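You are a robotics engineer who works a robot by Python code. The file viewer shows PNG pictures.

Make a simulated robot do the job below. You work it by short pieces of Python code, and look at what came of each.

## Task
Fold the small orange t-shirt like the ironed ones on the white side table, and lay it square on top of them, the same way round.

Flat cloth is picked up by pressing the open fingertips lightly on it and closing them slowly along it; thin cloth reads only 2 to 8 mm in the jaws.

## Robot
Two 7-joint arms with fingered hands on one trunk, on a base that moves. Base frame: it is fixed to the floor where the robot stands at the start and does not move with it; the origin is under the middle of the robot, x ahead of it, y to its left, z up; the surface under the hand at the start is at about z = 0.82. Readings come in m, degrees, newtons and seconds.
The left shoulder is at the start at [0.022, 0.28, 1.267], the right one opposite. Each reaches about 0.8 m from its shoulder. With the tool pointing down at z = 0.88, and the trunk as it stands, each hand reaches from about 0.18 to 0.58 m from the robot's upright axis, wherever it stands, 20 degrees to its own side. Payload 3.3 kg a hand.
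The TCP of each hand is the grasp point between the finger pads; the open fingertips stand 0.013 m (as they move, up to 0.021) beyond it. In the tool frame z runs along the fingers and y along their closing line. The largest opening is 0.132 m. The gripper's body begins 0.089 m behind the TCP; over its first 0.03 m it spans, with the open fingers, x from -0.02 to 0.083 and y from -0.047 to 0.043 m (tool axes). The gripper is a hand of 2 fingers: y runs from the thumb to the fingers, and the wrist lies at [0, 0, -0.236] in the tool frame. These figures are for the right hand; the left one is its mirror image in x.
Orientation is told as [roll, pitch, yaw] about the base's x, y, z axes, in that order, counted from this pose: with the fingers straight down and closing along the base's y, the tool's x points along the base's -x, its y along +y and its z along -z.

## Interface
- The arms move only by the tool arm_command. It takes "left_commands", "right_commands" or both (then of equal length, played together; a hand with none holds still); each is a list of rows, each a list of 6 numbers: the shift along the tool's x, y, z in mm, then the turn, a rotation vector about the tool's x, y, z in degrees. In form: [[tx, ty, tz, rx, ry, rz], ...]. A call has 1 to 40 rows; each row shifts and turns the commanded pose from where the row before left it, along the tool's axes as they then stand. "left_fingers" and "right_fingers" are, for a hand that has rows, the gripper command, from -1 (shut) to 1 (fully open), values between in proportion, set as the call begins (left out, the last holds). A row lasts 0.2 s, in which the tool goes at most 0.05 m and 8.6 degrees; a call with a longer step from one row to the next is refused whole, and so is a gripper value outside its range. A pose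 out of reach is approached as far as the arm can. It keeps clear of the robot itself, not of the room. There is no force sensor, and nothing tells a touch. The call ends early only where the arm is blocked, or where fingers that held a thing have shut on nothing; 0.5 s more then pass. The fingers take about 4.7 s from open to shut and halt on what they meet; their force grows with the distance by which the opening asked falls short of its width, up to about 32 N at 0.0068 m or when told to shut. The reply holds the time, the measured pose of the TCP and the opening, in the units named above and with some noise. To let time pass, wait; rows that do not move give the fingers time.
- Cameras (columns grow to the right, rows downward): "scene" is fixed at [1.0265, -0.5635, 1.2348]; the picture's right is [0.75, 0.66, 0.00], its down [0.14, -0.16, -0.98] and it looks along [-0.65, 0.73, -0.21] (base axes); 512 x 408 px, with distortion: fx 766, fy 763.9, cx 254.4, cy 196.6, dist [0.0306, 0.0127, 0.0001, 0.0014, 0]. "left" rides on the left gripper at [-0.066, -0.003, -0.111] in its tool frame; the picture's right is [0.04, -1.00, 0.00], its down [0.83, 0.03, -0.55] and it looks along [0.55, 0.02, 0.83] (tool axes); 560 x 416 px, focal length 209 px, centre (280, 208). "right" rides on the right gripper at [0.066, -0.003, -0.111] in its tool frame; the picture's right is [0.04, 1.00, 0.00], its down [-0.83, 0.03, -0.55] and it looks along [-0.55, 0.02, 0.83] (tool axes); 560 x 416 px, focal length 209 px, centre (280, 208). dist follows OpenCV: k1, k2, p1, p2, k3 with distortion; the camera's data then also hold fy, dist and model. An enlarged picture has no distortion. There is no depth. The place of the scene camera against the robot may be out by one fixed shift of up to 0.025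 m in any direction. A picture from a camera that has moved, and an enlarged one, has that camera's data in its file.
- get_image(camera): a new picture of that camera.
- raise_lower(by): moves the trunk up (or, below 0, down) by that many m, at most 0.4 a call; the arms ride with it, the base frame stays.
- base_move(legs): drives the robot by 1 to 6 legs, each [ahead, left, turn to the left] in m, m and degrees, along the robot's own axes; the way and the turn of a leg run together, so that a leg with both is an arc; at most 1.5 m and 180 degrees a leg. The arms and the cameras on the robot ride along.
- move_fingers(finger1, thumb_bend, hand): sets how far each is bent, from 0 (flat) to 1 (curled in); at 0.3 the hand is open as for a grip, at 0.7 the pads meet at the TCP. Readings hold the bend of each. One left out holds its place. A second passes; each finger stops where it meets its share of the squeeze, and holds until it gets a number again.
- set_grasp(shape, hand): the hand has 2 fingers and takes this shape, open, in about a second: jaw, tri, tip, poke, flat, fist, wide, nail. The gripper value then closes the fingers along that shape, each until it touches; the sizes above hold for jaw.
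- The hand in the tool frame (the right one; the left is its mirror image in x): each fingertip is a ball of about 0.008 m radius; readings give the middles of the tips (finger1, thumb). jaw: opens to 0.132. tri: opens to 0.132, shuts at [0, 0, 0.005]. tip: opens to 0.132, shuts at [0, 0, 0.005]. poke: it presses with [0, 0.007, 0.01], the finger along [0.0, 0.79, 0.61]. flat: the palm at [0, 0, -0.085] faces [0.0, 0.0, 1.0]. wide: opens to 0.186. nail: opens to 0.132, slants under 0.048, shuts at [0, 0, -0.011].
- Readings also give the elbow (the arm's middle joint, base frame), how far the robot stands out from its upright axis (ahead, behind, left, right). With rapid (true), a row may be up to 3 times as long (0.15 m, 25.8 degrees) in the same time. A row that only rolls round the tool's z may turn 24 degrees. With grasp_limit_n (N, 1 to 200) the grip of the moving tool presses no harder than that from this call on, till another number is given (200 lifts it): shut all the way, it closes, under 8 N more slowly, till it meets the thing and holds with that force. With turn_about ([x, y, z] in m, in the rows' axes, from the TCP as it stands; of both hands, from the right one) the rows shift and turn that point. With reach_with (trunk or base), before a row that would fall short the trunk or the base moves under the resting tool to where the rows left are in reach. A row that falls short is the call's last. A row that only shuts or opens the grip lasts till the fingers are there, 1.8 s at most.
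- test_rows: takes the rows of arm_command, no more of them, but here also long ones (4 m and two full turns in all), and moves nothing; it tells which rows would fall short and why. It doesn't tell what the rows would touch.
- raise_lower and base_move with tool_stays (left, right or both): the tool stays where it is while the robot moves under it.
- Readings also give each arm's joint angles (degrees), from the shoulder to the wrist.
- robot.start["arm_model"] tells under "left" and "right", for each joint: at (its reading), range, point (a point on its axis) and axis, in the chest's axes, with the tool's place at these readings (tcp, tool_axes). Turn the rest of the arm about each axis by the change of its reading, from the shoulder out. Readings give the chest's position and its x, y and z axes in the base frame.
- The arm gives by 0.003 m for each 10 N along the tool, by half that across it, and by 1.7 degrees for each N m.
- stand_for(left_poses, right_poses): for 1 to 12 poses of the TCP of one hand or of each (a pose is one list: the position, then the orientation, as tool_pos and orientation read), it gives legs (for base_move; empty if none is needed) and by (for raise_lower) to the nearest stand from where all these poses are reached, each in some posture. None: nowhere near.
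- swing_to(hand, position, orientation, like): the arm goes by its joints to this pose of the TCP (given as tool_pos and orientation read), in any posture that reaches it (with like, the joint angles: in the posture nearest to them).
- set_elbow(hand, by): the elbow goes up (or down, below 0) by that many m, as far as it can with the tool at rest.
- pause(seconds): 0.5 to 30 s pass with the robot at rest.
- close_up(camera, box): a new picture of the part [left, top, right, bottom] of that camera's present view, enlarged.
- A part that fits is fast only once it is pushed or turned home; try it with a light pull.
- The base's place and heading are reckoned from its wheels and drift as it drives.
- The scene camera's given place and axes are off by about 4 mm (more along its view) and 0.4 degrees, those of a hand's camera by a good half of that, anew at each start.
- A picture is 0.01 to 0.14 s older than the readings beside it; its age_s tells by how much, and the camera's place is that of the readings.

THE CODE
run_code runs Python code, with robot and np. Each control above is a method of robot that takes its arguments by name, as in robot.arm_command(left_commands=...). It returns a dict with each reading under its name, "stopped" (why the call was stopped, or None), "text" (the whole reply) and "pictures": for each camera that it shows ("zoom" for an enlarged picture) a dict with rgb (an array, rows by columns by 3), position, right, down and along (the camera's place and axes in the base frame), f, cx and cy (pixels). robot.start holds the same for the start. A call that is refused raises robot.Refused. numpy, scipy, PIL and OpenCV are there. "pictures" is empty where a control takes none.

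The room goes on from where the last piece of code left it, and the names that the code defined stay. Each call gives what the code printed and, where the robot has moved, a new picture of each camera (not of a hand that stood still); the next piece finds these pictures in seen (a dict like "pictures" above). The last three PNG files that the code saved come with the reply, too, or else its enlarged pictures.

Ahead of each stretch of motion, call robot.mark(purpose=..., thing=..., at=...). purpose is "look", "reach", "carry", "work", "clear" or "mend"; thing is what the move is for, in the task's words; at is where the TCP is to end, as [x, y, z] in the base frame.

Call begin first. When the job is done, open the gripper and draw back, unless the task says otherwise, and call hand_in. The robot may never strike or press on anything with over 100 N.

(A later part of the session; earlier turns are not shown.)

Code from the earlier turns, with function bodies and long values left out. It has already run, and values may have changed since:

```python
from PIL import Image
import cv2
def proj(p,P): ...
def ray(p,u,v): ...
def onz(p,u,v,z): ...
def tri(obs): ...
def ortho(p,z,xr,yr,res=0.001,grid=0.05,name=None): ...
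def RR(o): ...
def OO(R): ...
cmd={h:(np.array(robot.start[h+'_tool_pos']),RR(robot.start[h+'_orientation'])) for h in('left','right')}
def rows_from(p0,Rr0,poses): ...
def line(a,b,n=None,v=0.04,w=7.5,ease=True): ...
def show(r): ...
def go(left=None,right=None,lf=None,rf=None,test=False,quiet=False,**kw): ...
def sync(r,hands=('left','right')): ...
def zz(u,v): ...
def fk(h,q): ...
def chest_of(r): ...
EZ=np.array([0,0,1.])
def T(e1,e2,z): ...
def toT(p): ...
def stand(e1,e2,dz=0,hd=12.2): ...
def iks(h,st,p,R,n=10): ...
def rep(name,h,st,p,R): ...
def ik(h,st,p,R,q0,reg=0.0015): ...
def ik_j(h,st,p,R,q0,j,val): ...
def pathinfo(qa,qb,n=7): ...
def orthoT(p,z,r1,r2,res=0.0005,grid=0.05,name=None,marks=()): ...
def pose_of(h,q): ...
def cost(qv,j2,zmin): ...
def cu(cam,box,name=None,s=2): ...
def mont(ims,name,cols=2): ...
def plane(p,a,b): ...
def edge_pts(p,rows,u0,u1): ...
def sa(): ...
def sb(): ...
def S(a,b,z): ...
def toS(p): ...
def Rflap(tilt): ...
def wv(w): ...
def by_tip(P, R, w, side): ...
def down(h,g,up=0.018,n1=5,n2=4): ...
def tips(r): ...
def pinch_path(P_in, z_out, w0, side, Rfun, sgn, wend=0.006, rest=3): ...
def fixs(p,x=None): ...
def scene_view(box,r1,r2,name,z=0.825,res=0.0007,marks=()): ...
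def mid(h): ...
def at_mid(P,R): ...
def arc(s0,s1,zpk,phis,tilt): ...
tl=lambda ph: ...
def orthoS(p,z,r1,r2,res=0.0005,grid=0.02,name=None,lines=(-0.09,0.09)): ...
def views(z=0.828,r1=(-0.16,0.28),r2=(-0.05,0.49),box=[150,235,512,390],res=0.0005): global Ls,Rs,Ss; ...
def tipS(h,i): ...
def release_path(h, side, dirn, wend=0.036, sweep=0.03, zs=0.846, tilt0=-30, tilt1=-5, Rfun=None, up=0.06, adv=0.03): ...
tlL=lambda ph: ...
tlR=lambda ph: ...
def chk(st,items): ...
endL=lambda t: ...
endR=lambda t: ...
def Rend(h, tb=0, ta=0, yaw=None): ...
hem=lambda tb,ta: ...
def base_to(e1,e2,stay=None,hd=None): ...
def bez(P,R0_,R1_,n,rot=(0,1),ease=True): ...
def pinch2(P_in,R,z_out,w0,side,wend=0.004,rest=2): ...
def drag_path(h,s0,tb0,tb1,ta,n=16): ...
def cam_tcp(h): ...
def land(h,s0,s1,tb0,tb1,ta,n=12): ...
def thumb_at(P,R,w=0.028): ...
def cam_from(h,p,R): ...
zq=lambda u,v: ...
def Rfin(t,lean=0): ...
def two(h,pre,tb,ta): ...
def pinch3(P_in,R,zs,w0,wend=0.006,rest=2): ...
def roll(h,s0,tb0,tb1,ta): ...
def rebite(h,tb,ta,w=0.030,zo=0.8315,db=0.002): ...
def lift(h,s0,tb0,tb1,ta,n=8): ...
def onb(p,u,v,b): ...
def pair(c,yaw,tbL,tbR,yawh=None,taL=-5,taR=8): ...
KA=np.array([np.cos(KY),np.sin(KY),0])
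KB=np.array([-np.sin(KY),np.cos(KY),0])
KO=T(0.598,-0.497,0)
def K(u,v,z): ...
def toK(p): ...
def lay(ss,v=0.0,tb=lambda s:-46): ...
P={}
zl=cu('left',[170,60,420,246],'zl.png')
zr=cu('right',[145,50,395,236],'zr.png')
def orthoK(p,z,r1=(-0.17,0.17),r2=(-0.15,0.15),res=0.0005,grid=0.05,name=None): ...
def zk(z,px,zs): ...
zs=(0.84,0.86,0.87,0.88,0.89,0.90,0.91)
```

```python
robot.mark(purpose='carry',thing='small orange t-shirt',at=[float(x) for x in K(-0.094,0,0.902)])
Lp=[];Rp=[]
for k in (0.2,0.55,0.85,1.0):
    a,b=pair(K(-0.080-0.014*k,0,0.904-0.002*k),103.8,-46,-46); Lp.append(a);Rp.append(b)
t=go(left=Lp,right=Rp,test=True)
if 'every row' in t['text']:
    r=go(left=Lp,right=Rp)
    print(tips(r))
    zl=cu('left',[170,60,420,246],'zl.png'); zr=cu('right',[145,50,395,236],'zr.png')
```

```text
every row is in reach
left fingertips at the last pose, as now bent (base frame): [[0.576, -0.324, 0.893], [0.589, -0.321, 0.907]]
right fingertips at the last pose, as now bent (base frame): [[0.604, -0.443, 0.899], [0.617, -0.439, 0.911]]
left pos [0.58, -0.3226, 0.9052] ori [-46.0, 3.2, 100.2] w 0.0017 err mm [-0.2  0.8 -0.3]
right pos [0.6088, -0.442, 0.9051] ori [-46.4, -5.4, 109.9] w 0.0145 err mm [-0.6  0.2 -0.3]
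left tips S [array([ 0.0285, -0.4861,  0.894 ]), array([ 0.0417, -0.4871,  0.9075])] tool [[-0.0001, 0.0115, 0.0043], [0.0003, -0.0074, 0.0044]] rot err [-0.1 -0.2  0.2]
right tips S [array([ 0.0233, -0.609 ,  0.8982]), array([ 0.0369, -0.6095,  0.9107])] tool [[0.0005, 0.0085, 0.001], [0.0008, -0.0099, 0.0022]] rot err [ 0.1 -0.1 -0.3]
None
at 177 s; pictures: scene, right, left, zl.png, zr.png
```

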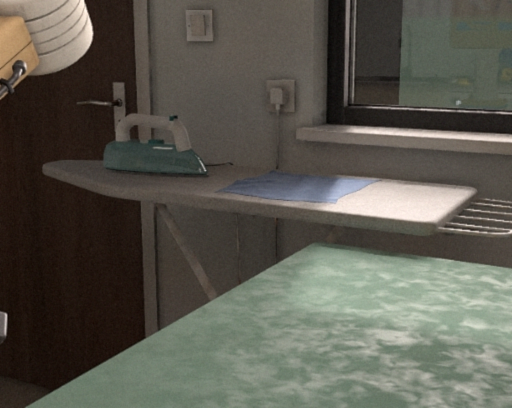

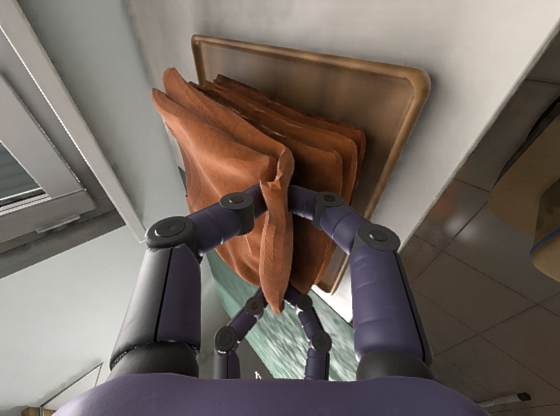

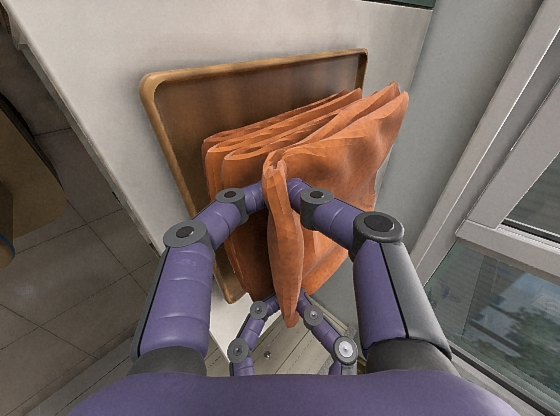

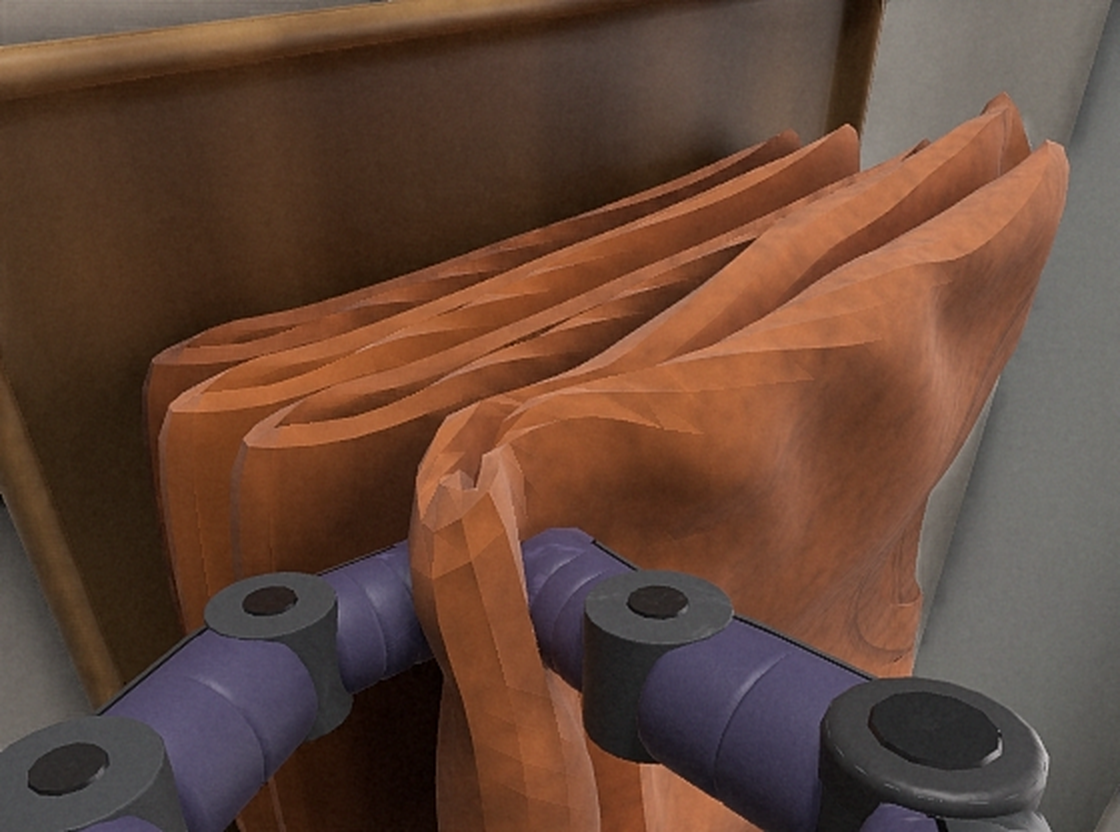

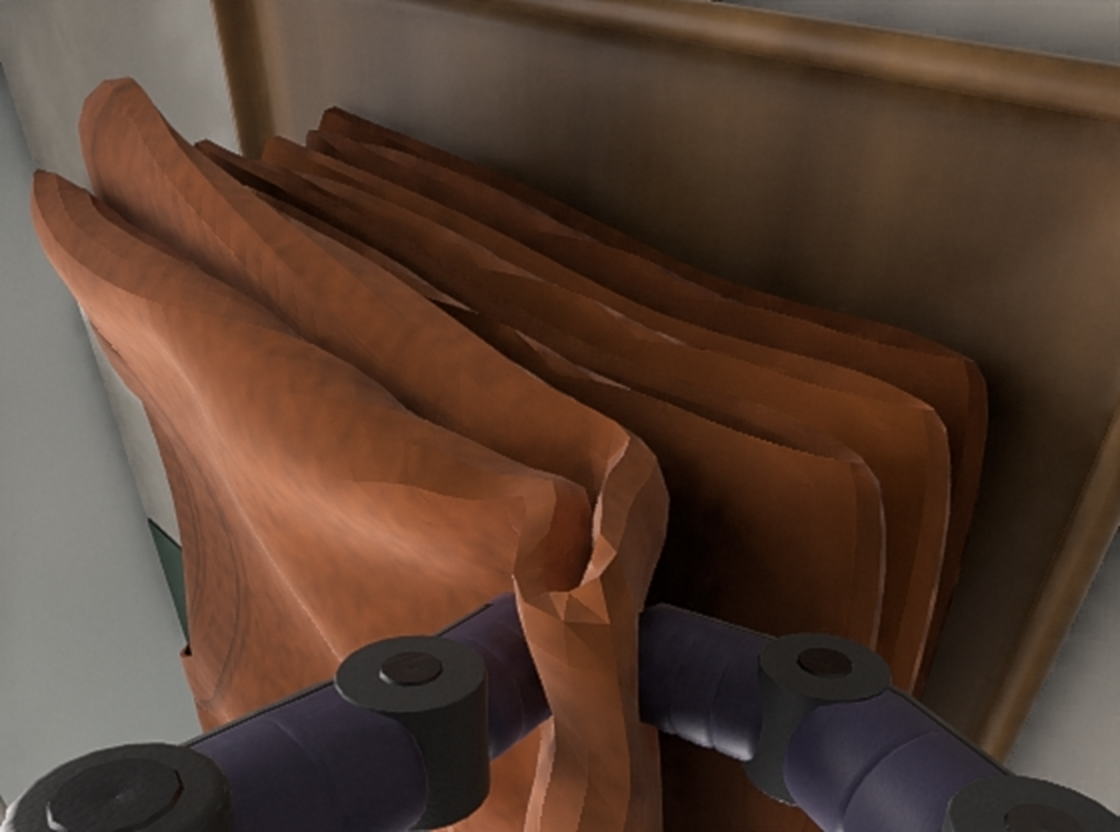

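```python
zs=(0.84,0.86,0.87,0.88,0.89,0.90,0.91)
for n,z,px in (('L stack3 far',zl,(924,141)),('L stack2 far',zl,(848,125)),('L stack1 far',zl,(788,131)),('L hem',zl,(1003,95)),('L shoulder',zl,(1055,143)),('L stack3 near',zl,(247,441)),('L stack2 near',zl,(172,405)),('L stack1 near',zl,(153,358)),('collar from L',zl,(921,596)),
              ('R stack3 far',zr,(204,141)),('R stack2 far',zr,(274,139)),('R stack1 far',zr,(331,108)),('R hem',zr,(120,79)),('R shoulder',zr,(39,172)),('R stack3 near',zr,(860,460)),('R stack2 near',zr,(934,408)),('R stack1 near',zr,(976,362)),('collar from R',zr,(184,654))):
    print(n,zk(z,px,zs))
```

```text
L stack3 far [[0.177, 0.075], [0.127, 0.083], [0.103, 0.088], [0.078, 0.092], [0.053, 0.097], [0.029, 0.101], [0.004, 0.105]]
L stack2 far [[0.12, 0.087], [0.079, 0.094], [0.058, 0.097], [0.037, 0.101], [0.017, 0.105], [-0.004, 0.108], [-0.025, 0.112]]
L stack1 far [[0.086, 0.09], [0.049, 0.097], [0.031, 0.1], [0.013, 0.103], [-0.005, 0.107], [-0.024, 0.11], [-0.042, 0.113]]
L hem [[0.239, 0.08], [0.18, 0.088], [0.151, 0.092], [0.122, 0.096], [0.093, 0.1], [0.064, 0.104], [0.035, 0.108]]
L shoulder [[0.315, 0.054], [0.246, 0.065], [0.211, 0.071], [0.177, 0.077], [0.142, 0.083], [0.108, 0.089], [0.073, 0.095]]
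L stack3 near [[-0.092, 0.067], [-0.103, 0.076], [-0.109, 0.081], [-0.115, 0.086], [-0.12, 0.091], [-0.126, 0.096], [-0.131, 0.101]]
L stack2 near [[-0.104, 0.077], [-0.114, 0.086], [-0.118, 0.09], [-0.123, 0.094], [-0.128, 0.098], [-0.133, 0.103], [-0.137, 0.107]]
L stack1 near [[-0.105, 0.085], [-0.115, 0.093], [-0.119, 0.096], [-0.124, 0.1], [-0.129, 0.104], [-0.133, 0.107], [-0.138, 0.111]]
collar from L [[0.313, -0.178], [0.244, -0.133], [0.21, -0.111], [0.175, -0.088], [0.141, -0.066], [0.106, -0.044], [0.072, -0.021]]
R stack3 far [[0.147, -0.076], [0.101, -0.086], [0.078, -0.09], [0.055, -0.095], [0.032, -0.1], [0.009, -0.105], [-0.014, -0.109]]
R stack2 far [[0.102, -0.084], [0.062, -0.092], [0.043, -0.097], [0.023, -0.101], [0.003, -0.105], [-0.016, -0.109], [-0.036, -0.113]]
R stack1 far [[0.07, -0.096], [0.035, -0.103], [0.018, -0.106], [0.0, -0.109], [-0.017, -0.113], [-0.034, -0.116], [-0.052, -0.119]]
R hem [[0.201, -0.085], [0.147, -0.093], [0.12, -0.097], [0.093, -0.101], [0.066, -0.105], [0.04, -0.109], [0.013, -0.114]]
R shoulder [[0.318, -0.036], [0.247, -0.051], [0.212, -0.059], [0.176, -0.067], [0.141, -0.074], [0.105, -0.082], [0.07, -0.09]]
R stack3 near [[-0.094, -0.068], [-0.105, -0.079], [-0.11, -0.084], [-0.115, -0.089], [-0.121, -0.095], [-0.126, -0.1], [-0.132, -0.105]]
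R stack2 near [[-0.104, -0.081], [-0.114, -0.09], [-0.118, -0.094], [-0.123, -0.099], [-0.128, -0.103], [-0.132, -0.107], [-0.137, -0.112]]
R stack1 near [[-0.108, -0.09], [-0.117, -0.097], [-0.122, -0.101], [-0.126, -0.105], [-0.13, -0.109], [-0.135, -0.112], [-0.139, -0.116]]
collar from R [[0.335, 0.236], [0.261, 0.181], [0.225, 0.154], [0.188, 0.126], [0.152, 0.099], [0.115, 0.071], [0.078, 0.044]]
at 177 s; pictures: none, as the robot has not moved
```

```python
wo=0.04
paths={}
for h in ('left','right'):
    p,R=cmd[h]
    w0={'left':0.006,'right':0.003}[h]
    tip0=p+R@np.array([0,w0/2+0.0085,0.005])
    rows=[]
    for w,back,up in ((0.008,0,0.001),(0.013,0,0.002),(0.019,0.001,0.003),(0.025,0.003,0.004),(0.030,0.008,0.004),(0.036,0.015,0.004),(0.04,0.023,0.004),(0.04,0.030,0.005),(0.04,0.035,0.007)):
        rows.append((by_tip(tip0-KA*back+EZ*up,R,w,1),R))
    paths[h]=rows
    print(h,np.round(toK(tip0),4),[np.round(toK(a[0]),3).tolist() for a in rows])
t=go(left=paths['left'],right=paths['right'],test=True)
if 'every row' in t['text']:
    robot.mark(purpose='clear',thing='small orange t-shirt',at=[float(x) for x in (paths['left'][-1][0]+paths['right'][-1][0])/2])
    r=go(left=paths['left'],right=paths['right'],lf=wv(wo),rf=wv(wo))
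    tips(r)
    zl=cu('left',[150,60,420,261],'zl.png'); zr=cu('right',[145,50,415,251],'zr.png')
```

```text
left [-0.102   0.0606  0.8937] [[-0.097, 0.061, 0.907], [-0.095, 0.061, 0.91], [-0.094, 0.061, 0.913], [-0.094, 0.061, 0.916], [-0.097, 0.061, 0.918], [-0.102, 0.061, 0.92], [-0.109, 0.061, 0.922], [-0.116, 0.061, 0.923], [-0.121, 0.061, 0.925]]
right [-0.1009 -0.0606  0.8948] [[-0.096, -0.061, 0.908], [-0.094, -0.061, 0.911], [-0.093, -0.061, 0.914], [-0.093, -0.061, 0.917], [-0.096, -0.061, 0.919], [-0.101, -0.061, 0.921], [-0.108, -0.061, 0.923], [-0.115, -0.061, 0.924], [-0.12, -0.061, 0.926]]
every row is in reach
left fingertips at the last pose, as now bent (base frame): [[0.553, -0.329, 0.912], [0.566, -0.326, 0.926]]
right fingertips at the last pose, as now bent (base frame): [[0.583, -0.448, 0.919], [0.595, -0.445, 0.931]]
left pos [0.558, -0.3284, 0.9243] ori [-46.0, 3.3, 100.3] w 0.0405 err mm [ 0.3  0.6 -0.4]
right pos [0.5884, -0.4474, 0.9258] ori [-46.3, -5.5, 109.5] w 0.0414 err mm [0.5 0.  0.1]
left tips S [array([-0.0056, -0.4855,  0.9007]), array([ 0.0338, -0.4869,  0.9422])] tool [[0.0001, 0.0283, 0.0048], [0.0001, -0.029, 0.0042]] rot err [-0.1 -0.2  0.1]
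right tips S [array([-0.0091, -0.6069,  0.9019]), array([ 0.0298, -0.608 ,  0.9443])] tool [[-0.0002, 0.0286, 0.0048], [-0.0007, -0.0289, 0.0035]] rot err [0.  0.1 0. ]
at 179 s; pictures: scene, right, left, zl.png, zr.png
```

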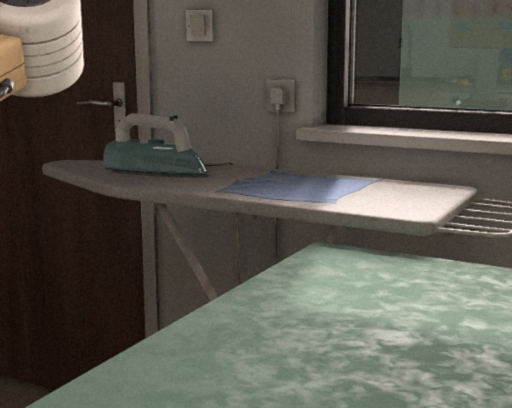

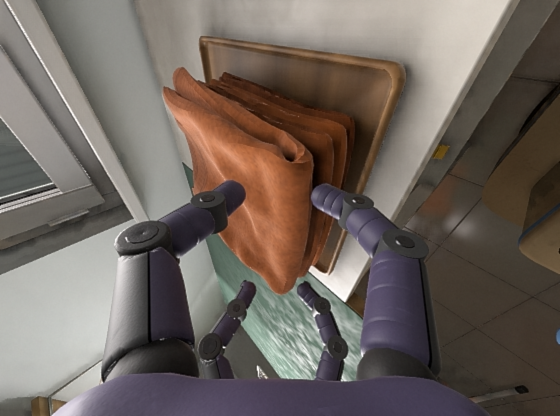

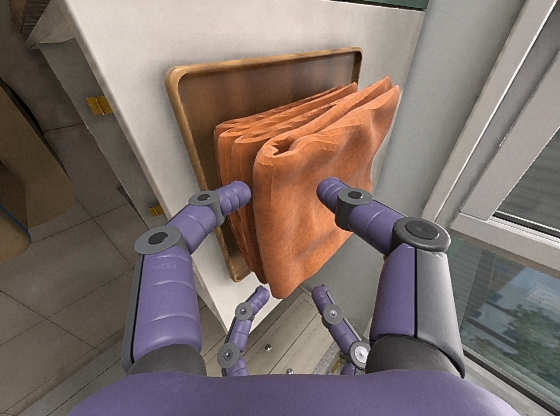

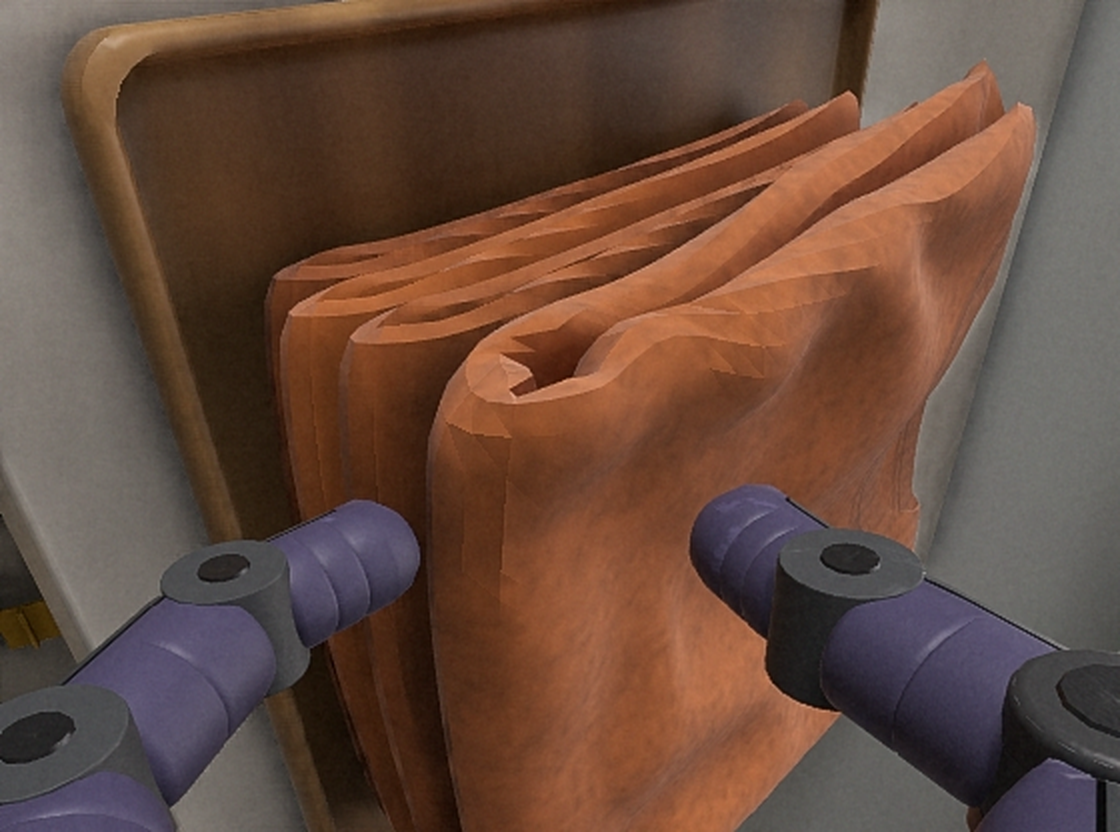

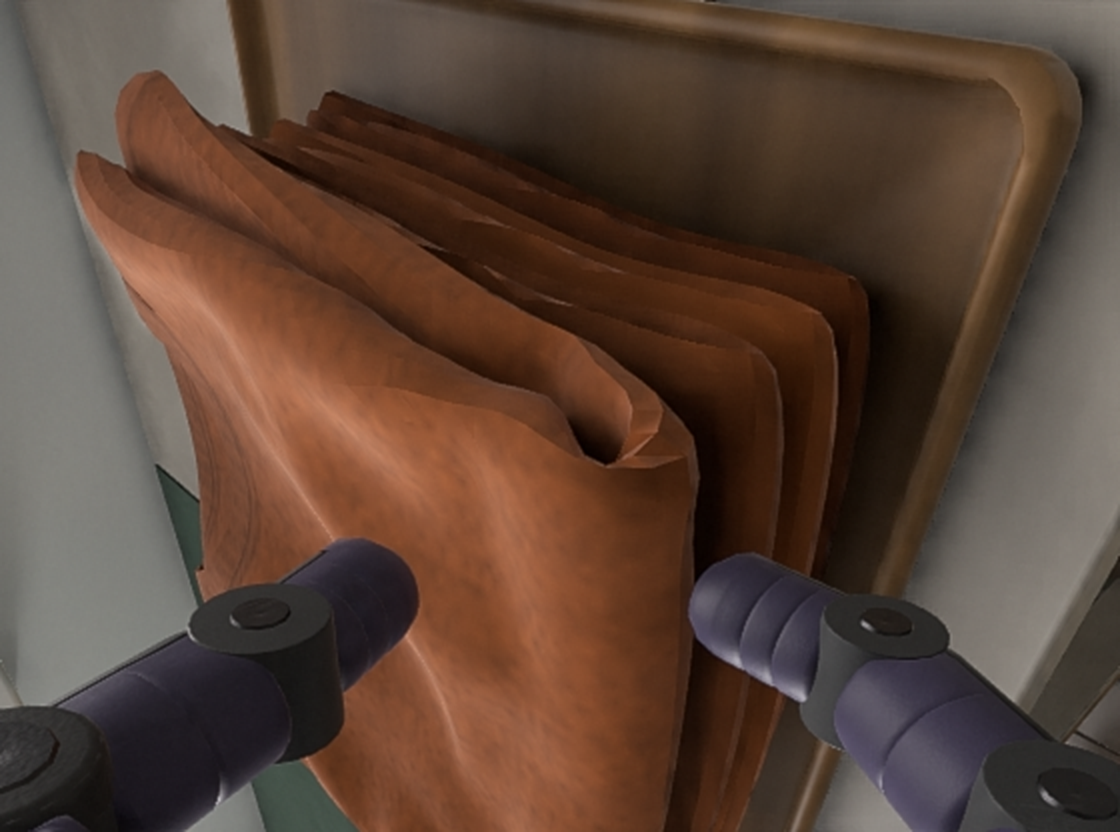

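```python
paths={}
for h,sg,ta in (('left',1,-5),('right',-1,8)):
    p,R=cmd[h]
    Re=Rend(h[0],-28,ta,yaw=103.8)
    pe=K(-0.105,sg*0.085,1.07)
    paths[h]=bez([p,p+EZ*0.06-KA*0.008,pe-EZ*0.04,pe],R,Re,9)
    print(h,[np.round(toK(a[0]),3).tolist() for a in paths[h]])
t=go(left=paths['left'],right=paths['right'],test=True)
if 'every row' in t['text']:
    robot.mark(purpose='clear',thing='small orange t-shirt',at=[float(x) for x in K(-0.105,0,1.07)])
    r=go(left=paths['left'],right=paths['right'],lf=1,rf=1)
    P={c:robot.get_image(camera=c)['pictures'][c] for c in ('left','right')}
    Image.fromarray(np.hstack([orthoK(P['left'],0.895),orthoK(P['right'],0.895)])).save('ok.png')
```

```text
left [[-0.121, 0.061, 0.93], [-0.122, 0.062, 0.947], [-0.122, 0.065, 0.968], [-0.119, 0.069, 0.988], [-0.115, 0.074, 1.008], [-0.111, 0.079, 1.028], [-0.107, 0.083, 1.047], [-0.105, 0.085, 1.064], [-0.105, 0.085, 1.07]]
right [[-0.12, -0.061, 0.931], [-0.121, -0.062, 0.948], [-0.121, -0.065, 0.969], [-0.118, -0.069, 0.989], [-0.115, -0.074, 1.008], [-0.111, -0.079, 1.028], [-0.107, -0.083, 1.048], [-0.105, -0.085, 1.064], [-0.105, -0.085, 1.07]]
every row is in reach
left fingertips at the last pose, as now bent (base frame): [[0.545, -0.307, 1.052], [0.594, -0.295, 1.08]]
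right fingertips at the last pose, as now bent (base frame): [[0.585, -0.471, 1.052], [0.634, -0.459, 1.08]]
left pos [0.567, -0.3011, 1.0702] ori [-28.3, 4.3, 101.2] w 0.1315 err mm [-0.3  0.8  0.2]
right pos [0.6075, -0.4665, 1.0701] ori [-28.2, -6.9, 107.7] w 0.1308 err mm [-0.3  0.5  0.1]
at 182 s; pictures: scene, right, left, ok.png
```

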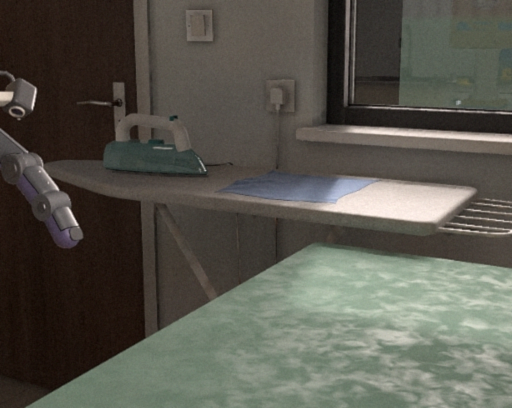

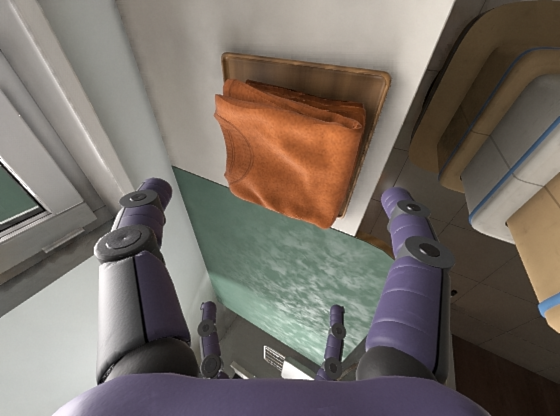

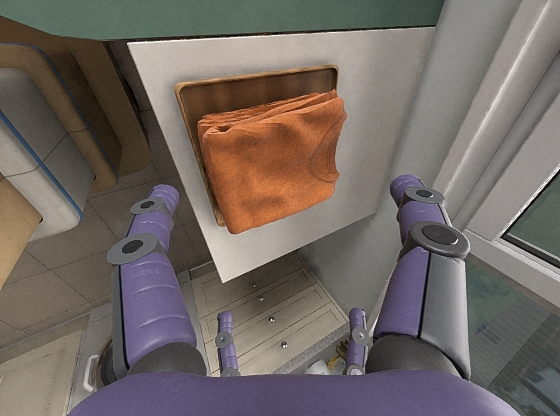

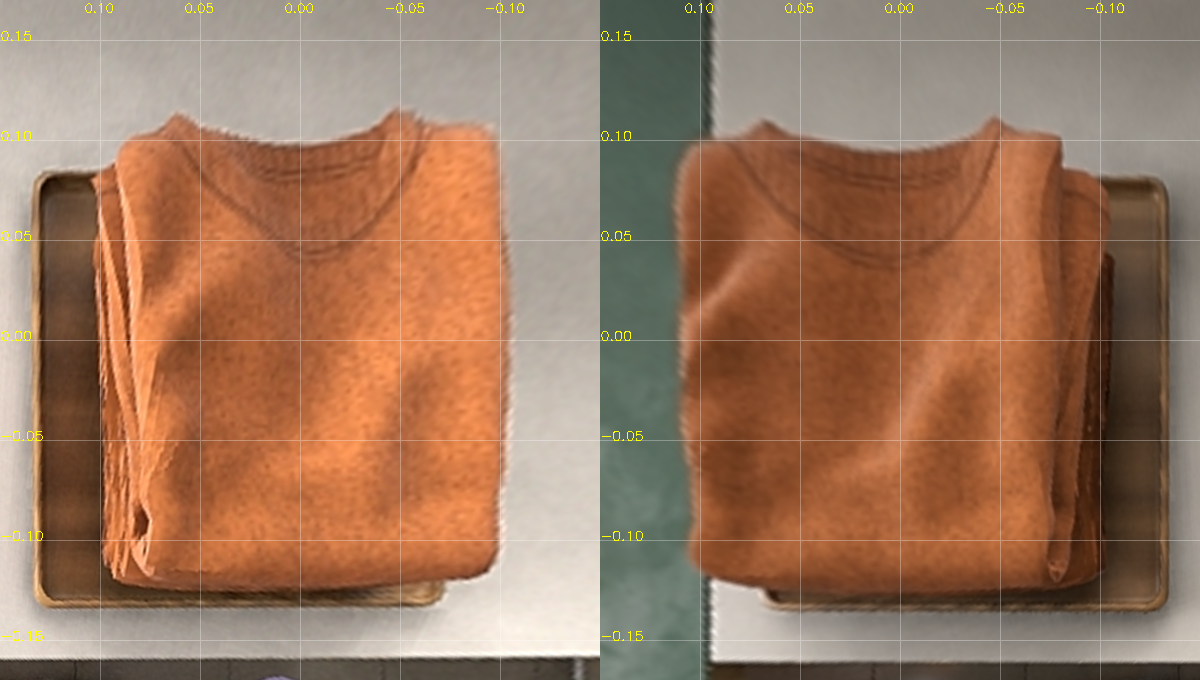

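```python
zl=cu('left',[160,55,400,245],'zl.png'); zr=cu('right',[180,45,420,235],'zr.png')
print(zl['rgb'].shape)
def pk(c,u,v,z=0.895): return proj(P[c],K(u,v,z))
def triK(l,r_):
    A=np.zeros((3,3));b=np.zeros(3)
    for c,(u,v) in (('left',l),('right',r_)):
        o=np.array(P[c]['position']); d=K(u,v,0.895)-o; d/=np.linalg.norm(d)
        M=np.eye(3)-np.outer(d,d); A+=M; b+=M@o
    return np.round(toK(np.linalg.solve(A,b)),4)
f=lambda x,y,o=0:(0.17-y*0.0005,0.15-(x-o)*0.0005)
for n,l,r_ in (('collar L',(179,114),(765,120)),('collar R',(398,109),(995,118)),('neck low',(315,258),(895,267)),('shoulder L',(120,148),(685,147)),('shoulder R',(494,127),(1060,138)),('fold L',(150,578),(695,570)),('fold R',(492,573),(1056,582))):
    print(n,triK(f(*l),f(*r_,600)))
```

```text
(416, 560, 3)
collar L [0.1057 0.063  0.9009]
collar R [ 0.1123 -0.0474  0.8959]
neck low [ 0.0331 -0.0019  0.903 ]
shoulder L [0.0837 0.0935 0.9085]
shoulder R [ 0.0917 -0.0836  0.9077]
fold L [-0.1196  0.0815  0.9157]
fold R [-0.1204 -0.0825  0.909 ]
at 182 s; pictures: zl.png, zr.png
```

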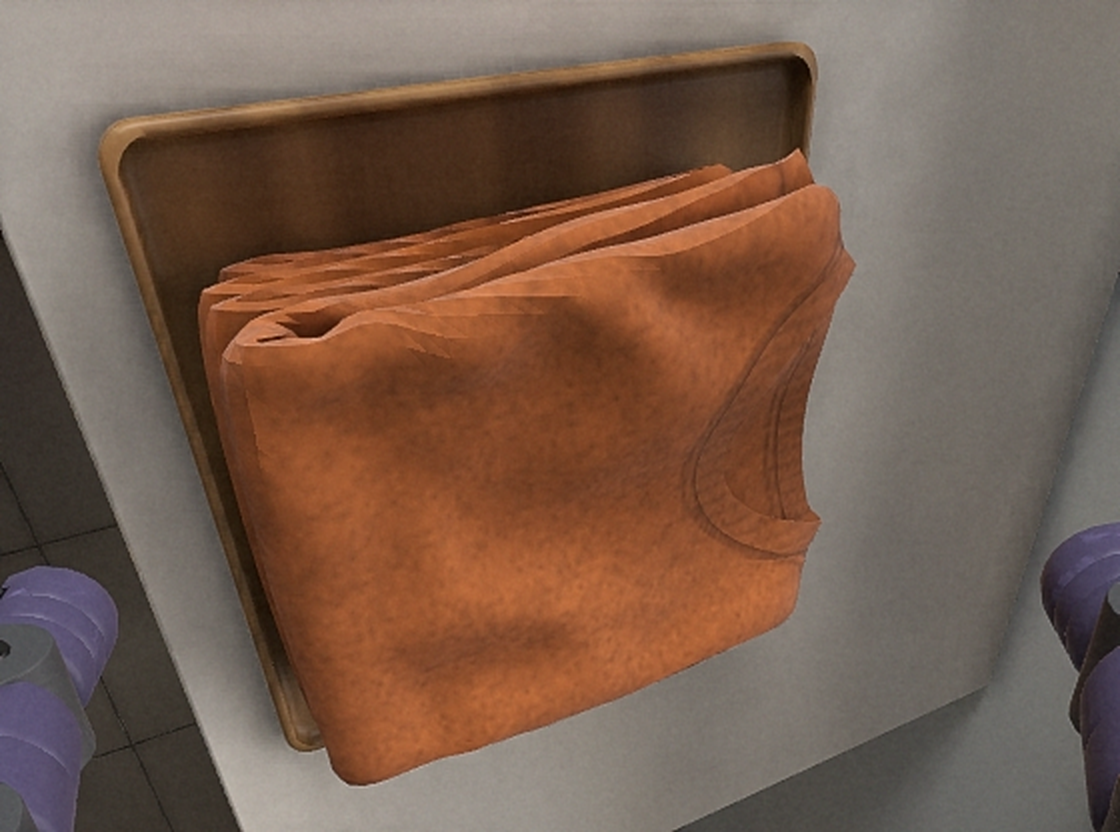

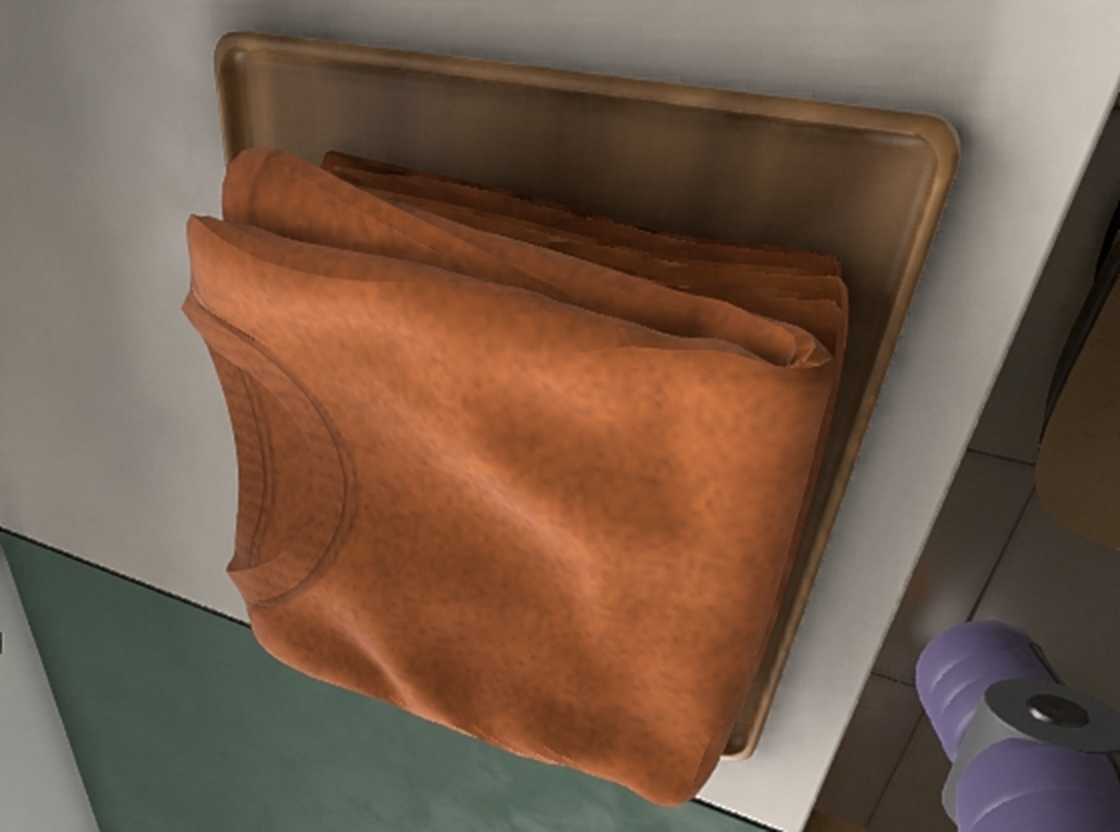

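Request:
hand_in()

```text
Handed in.
```

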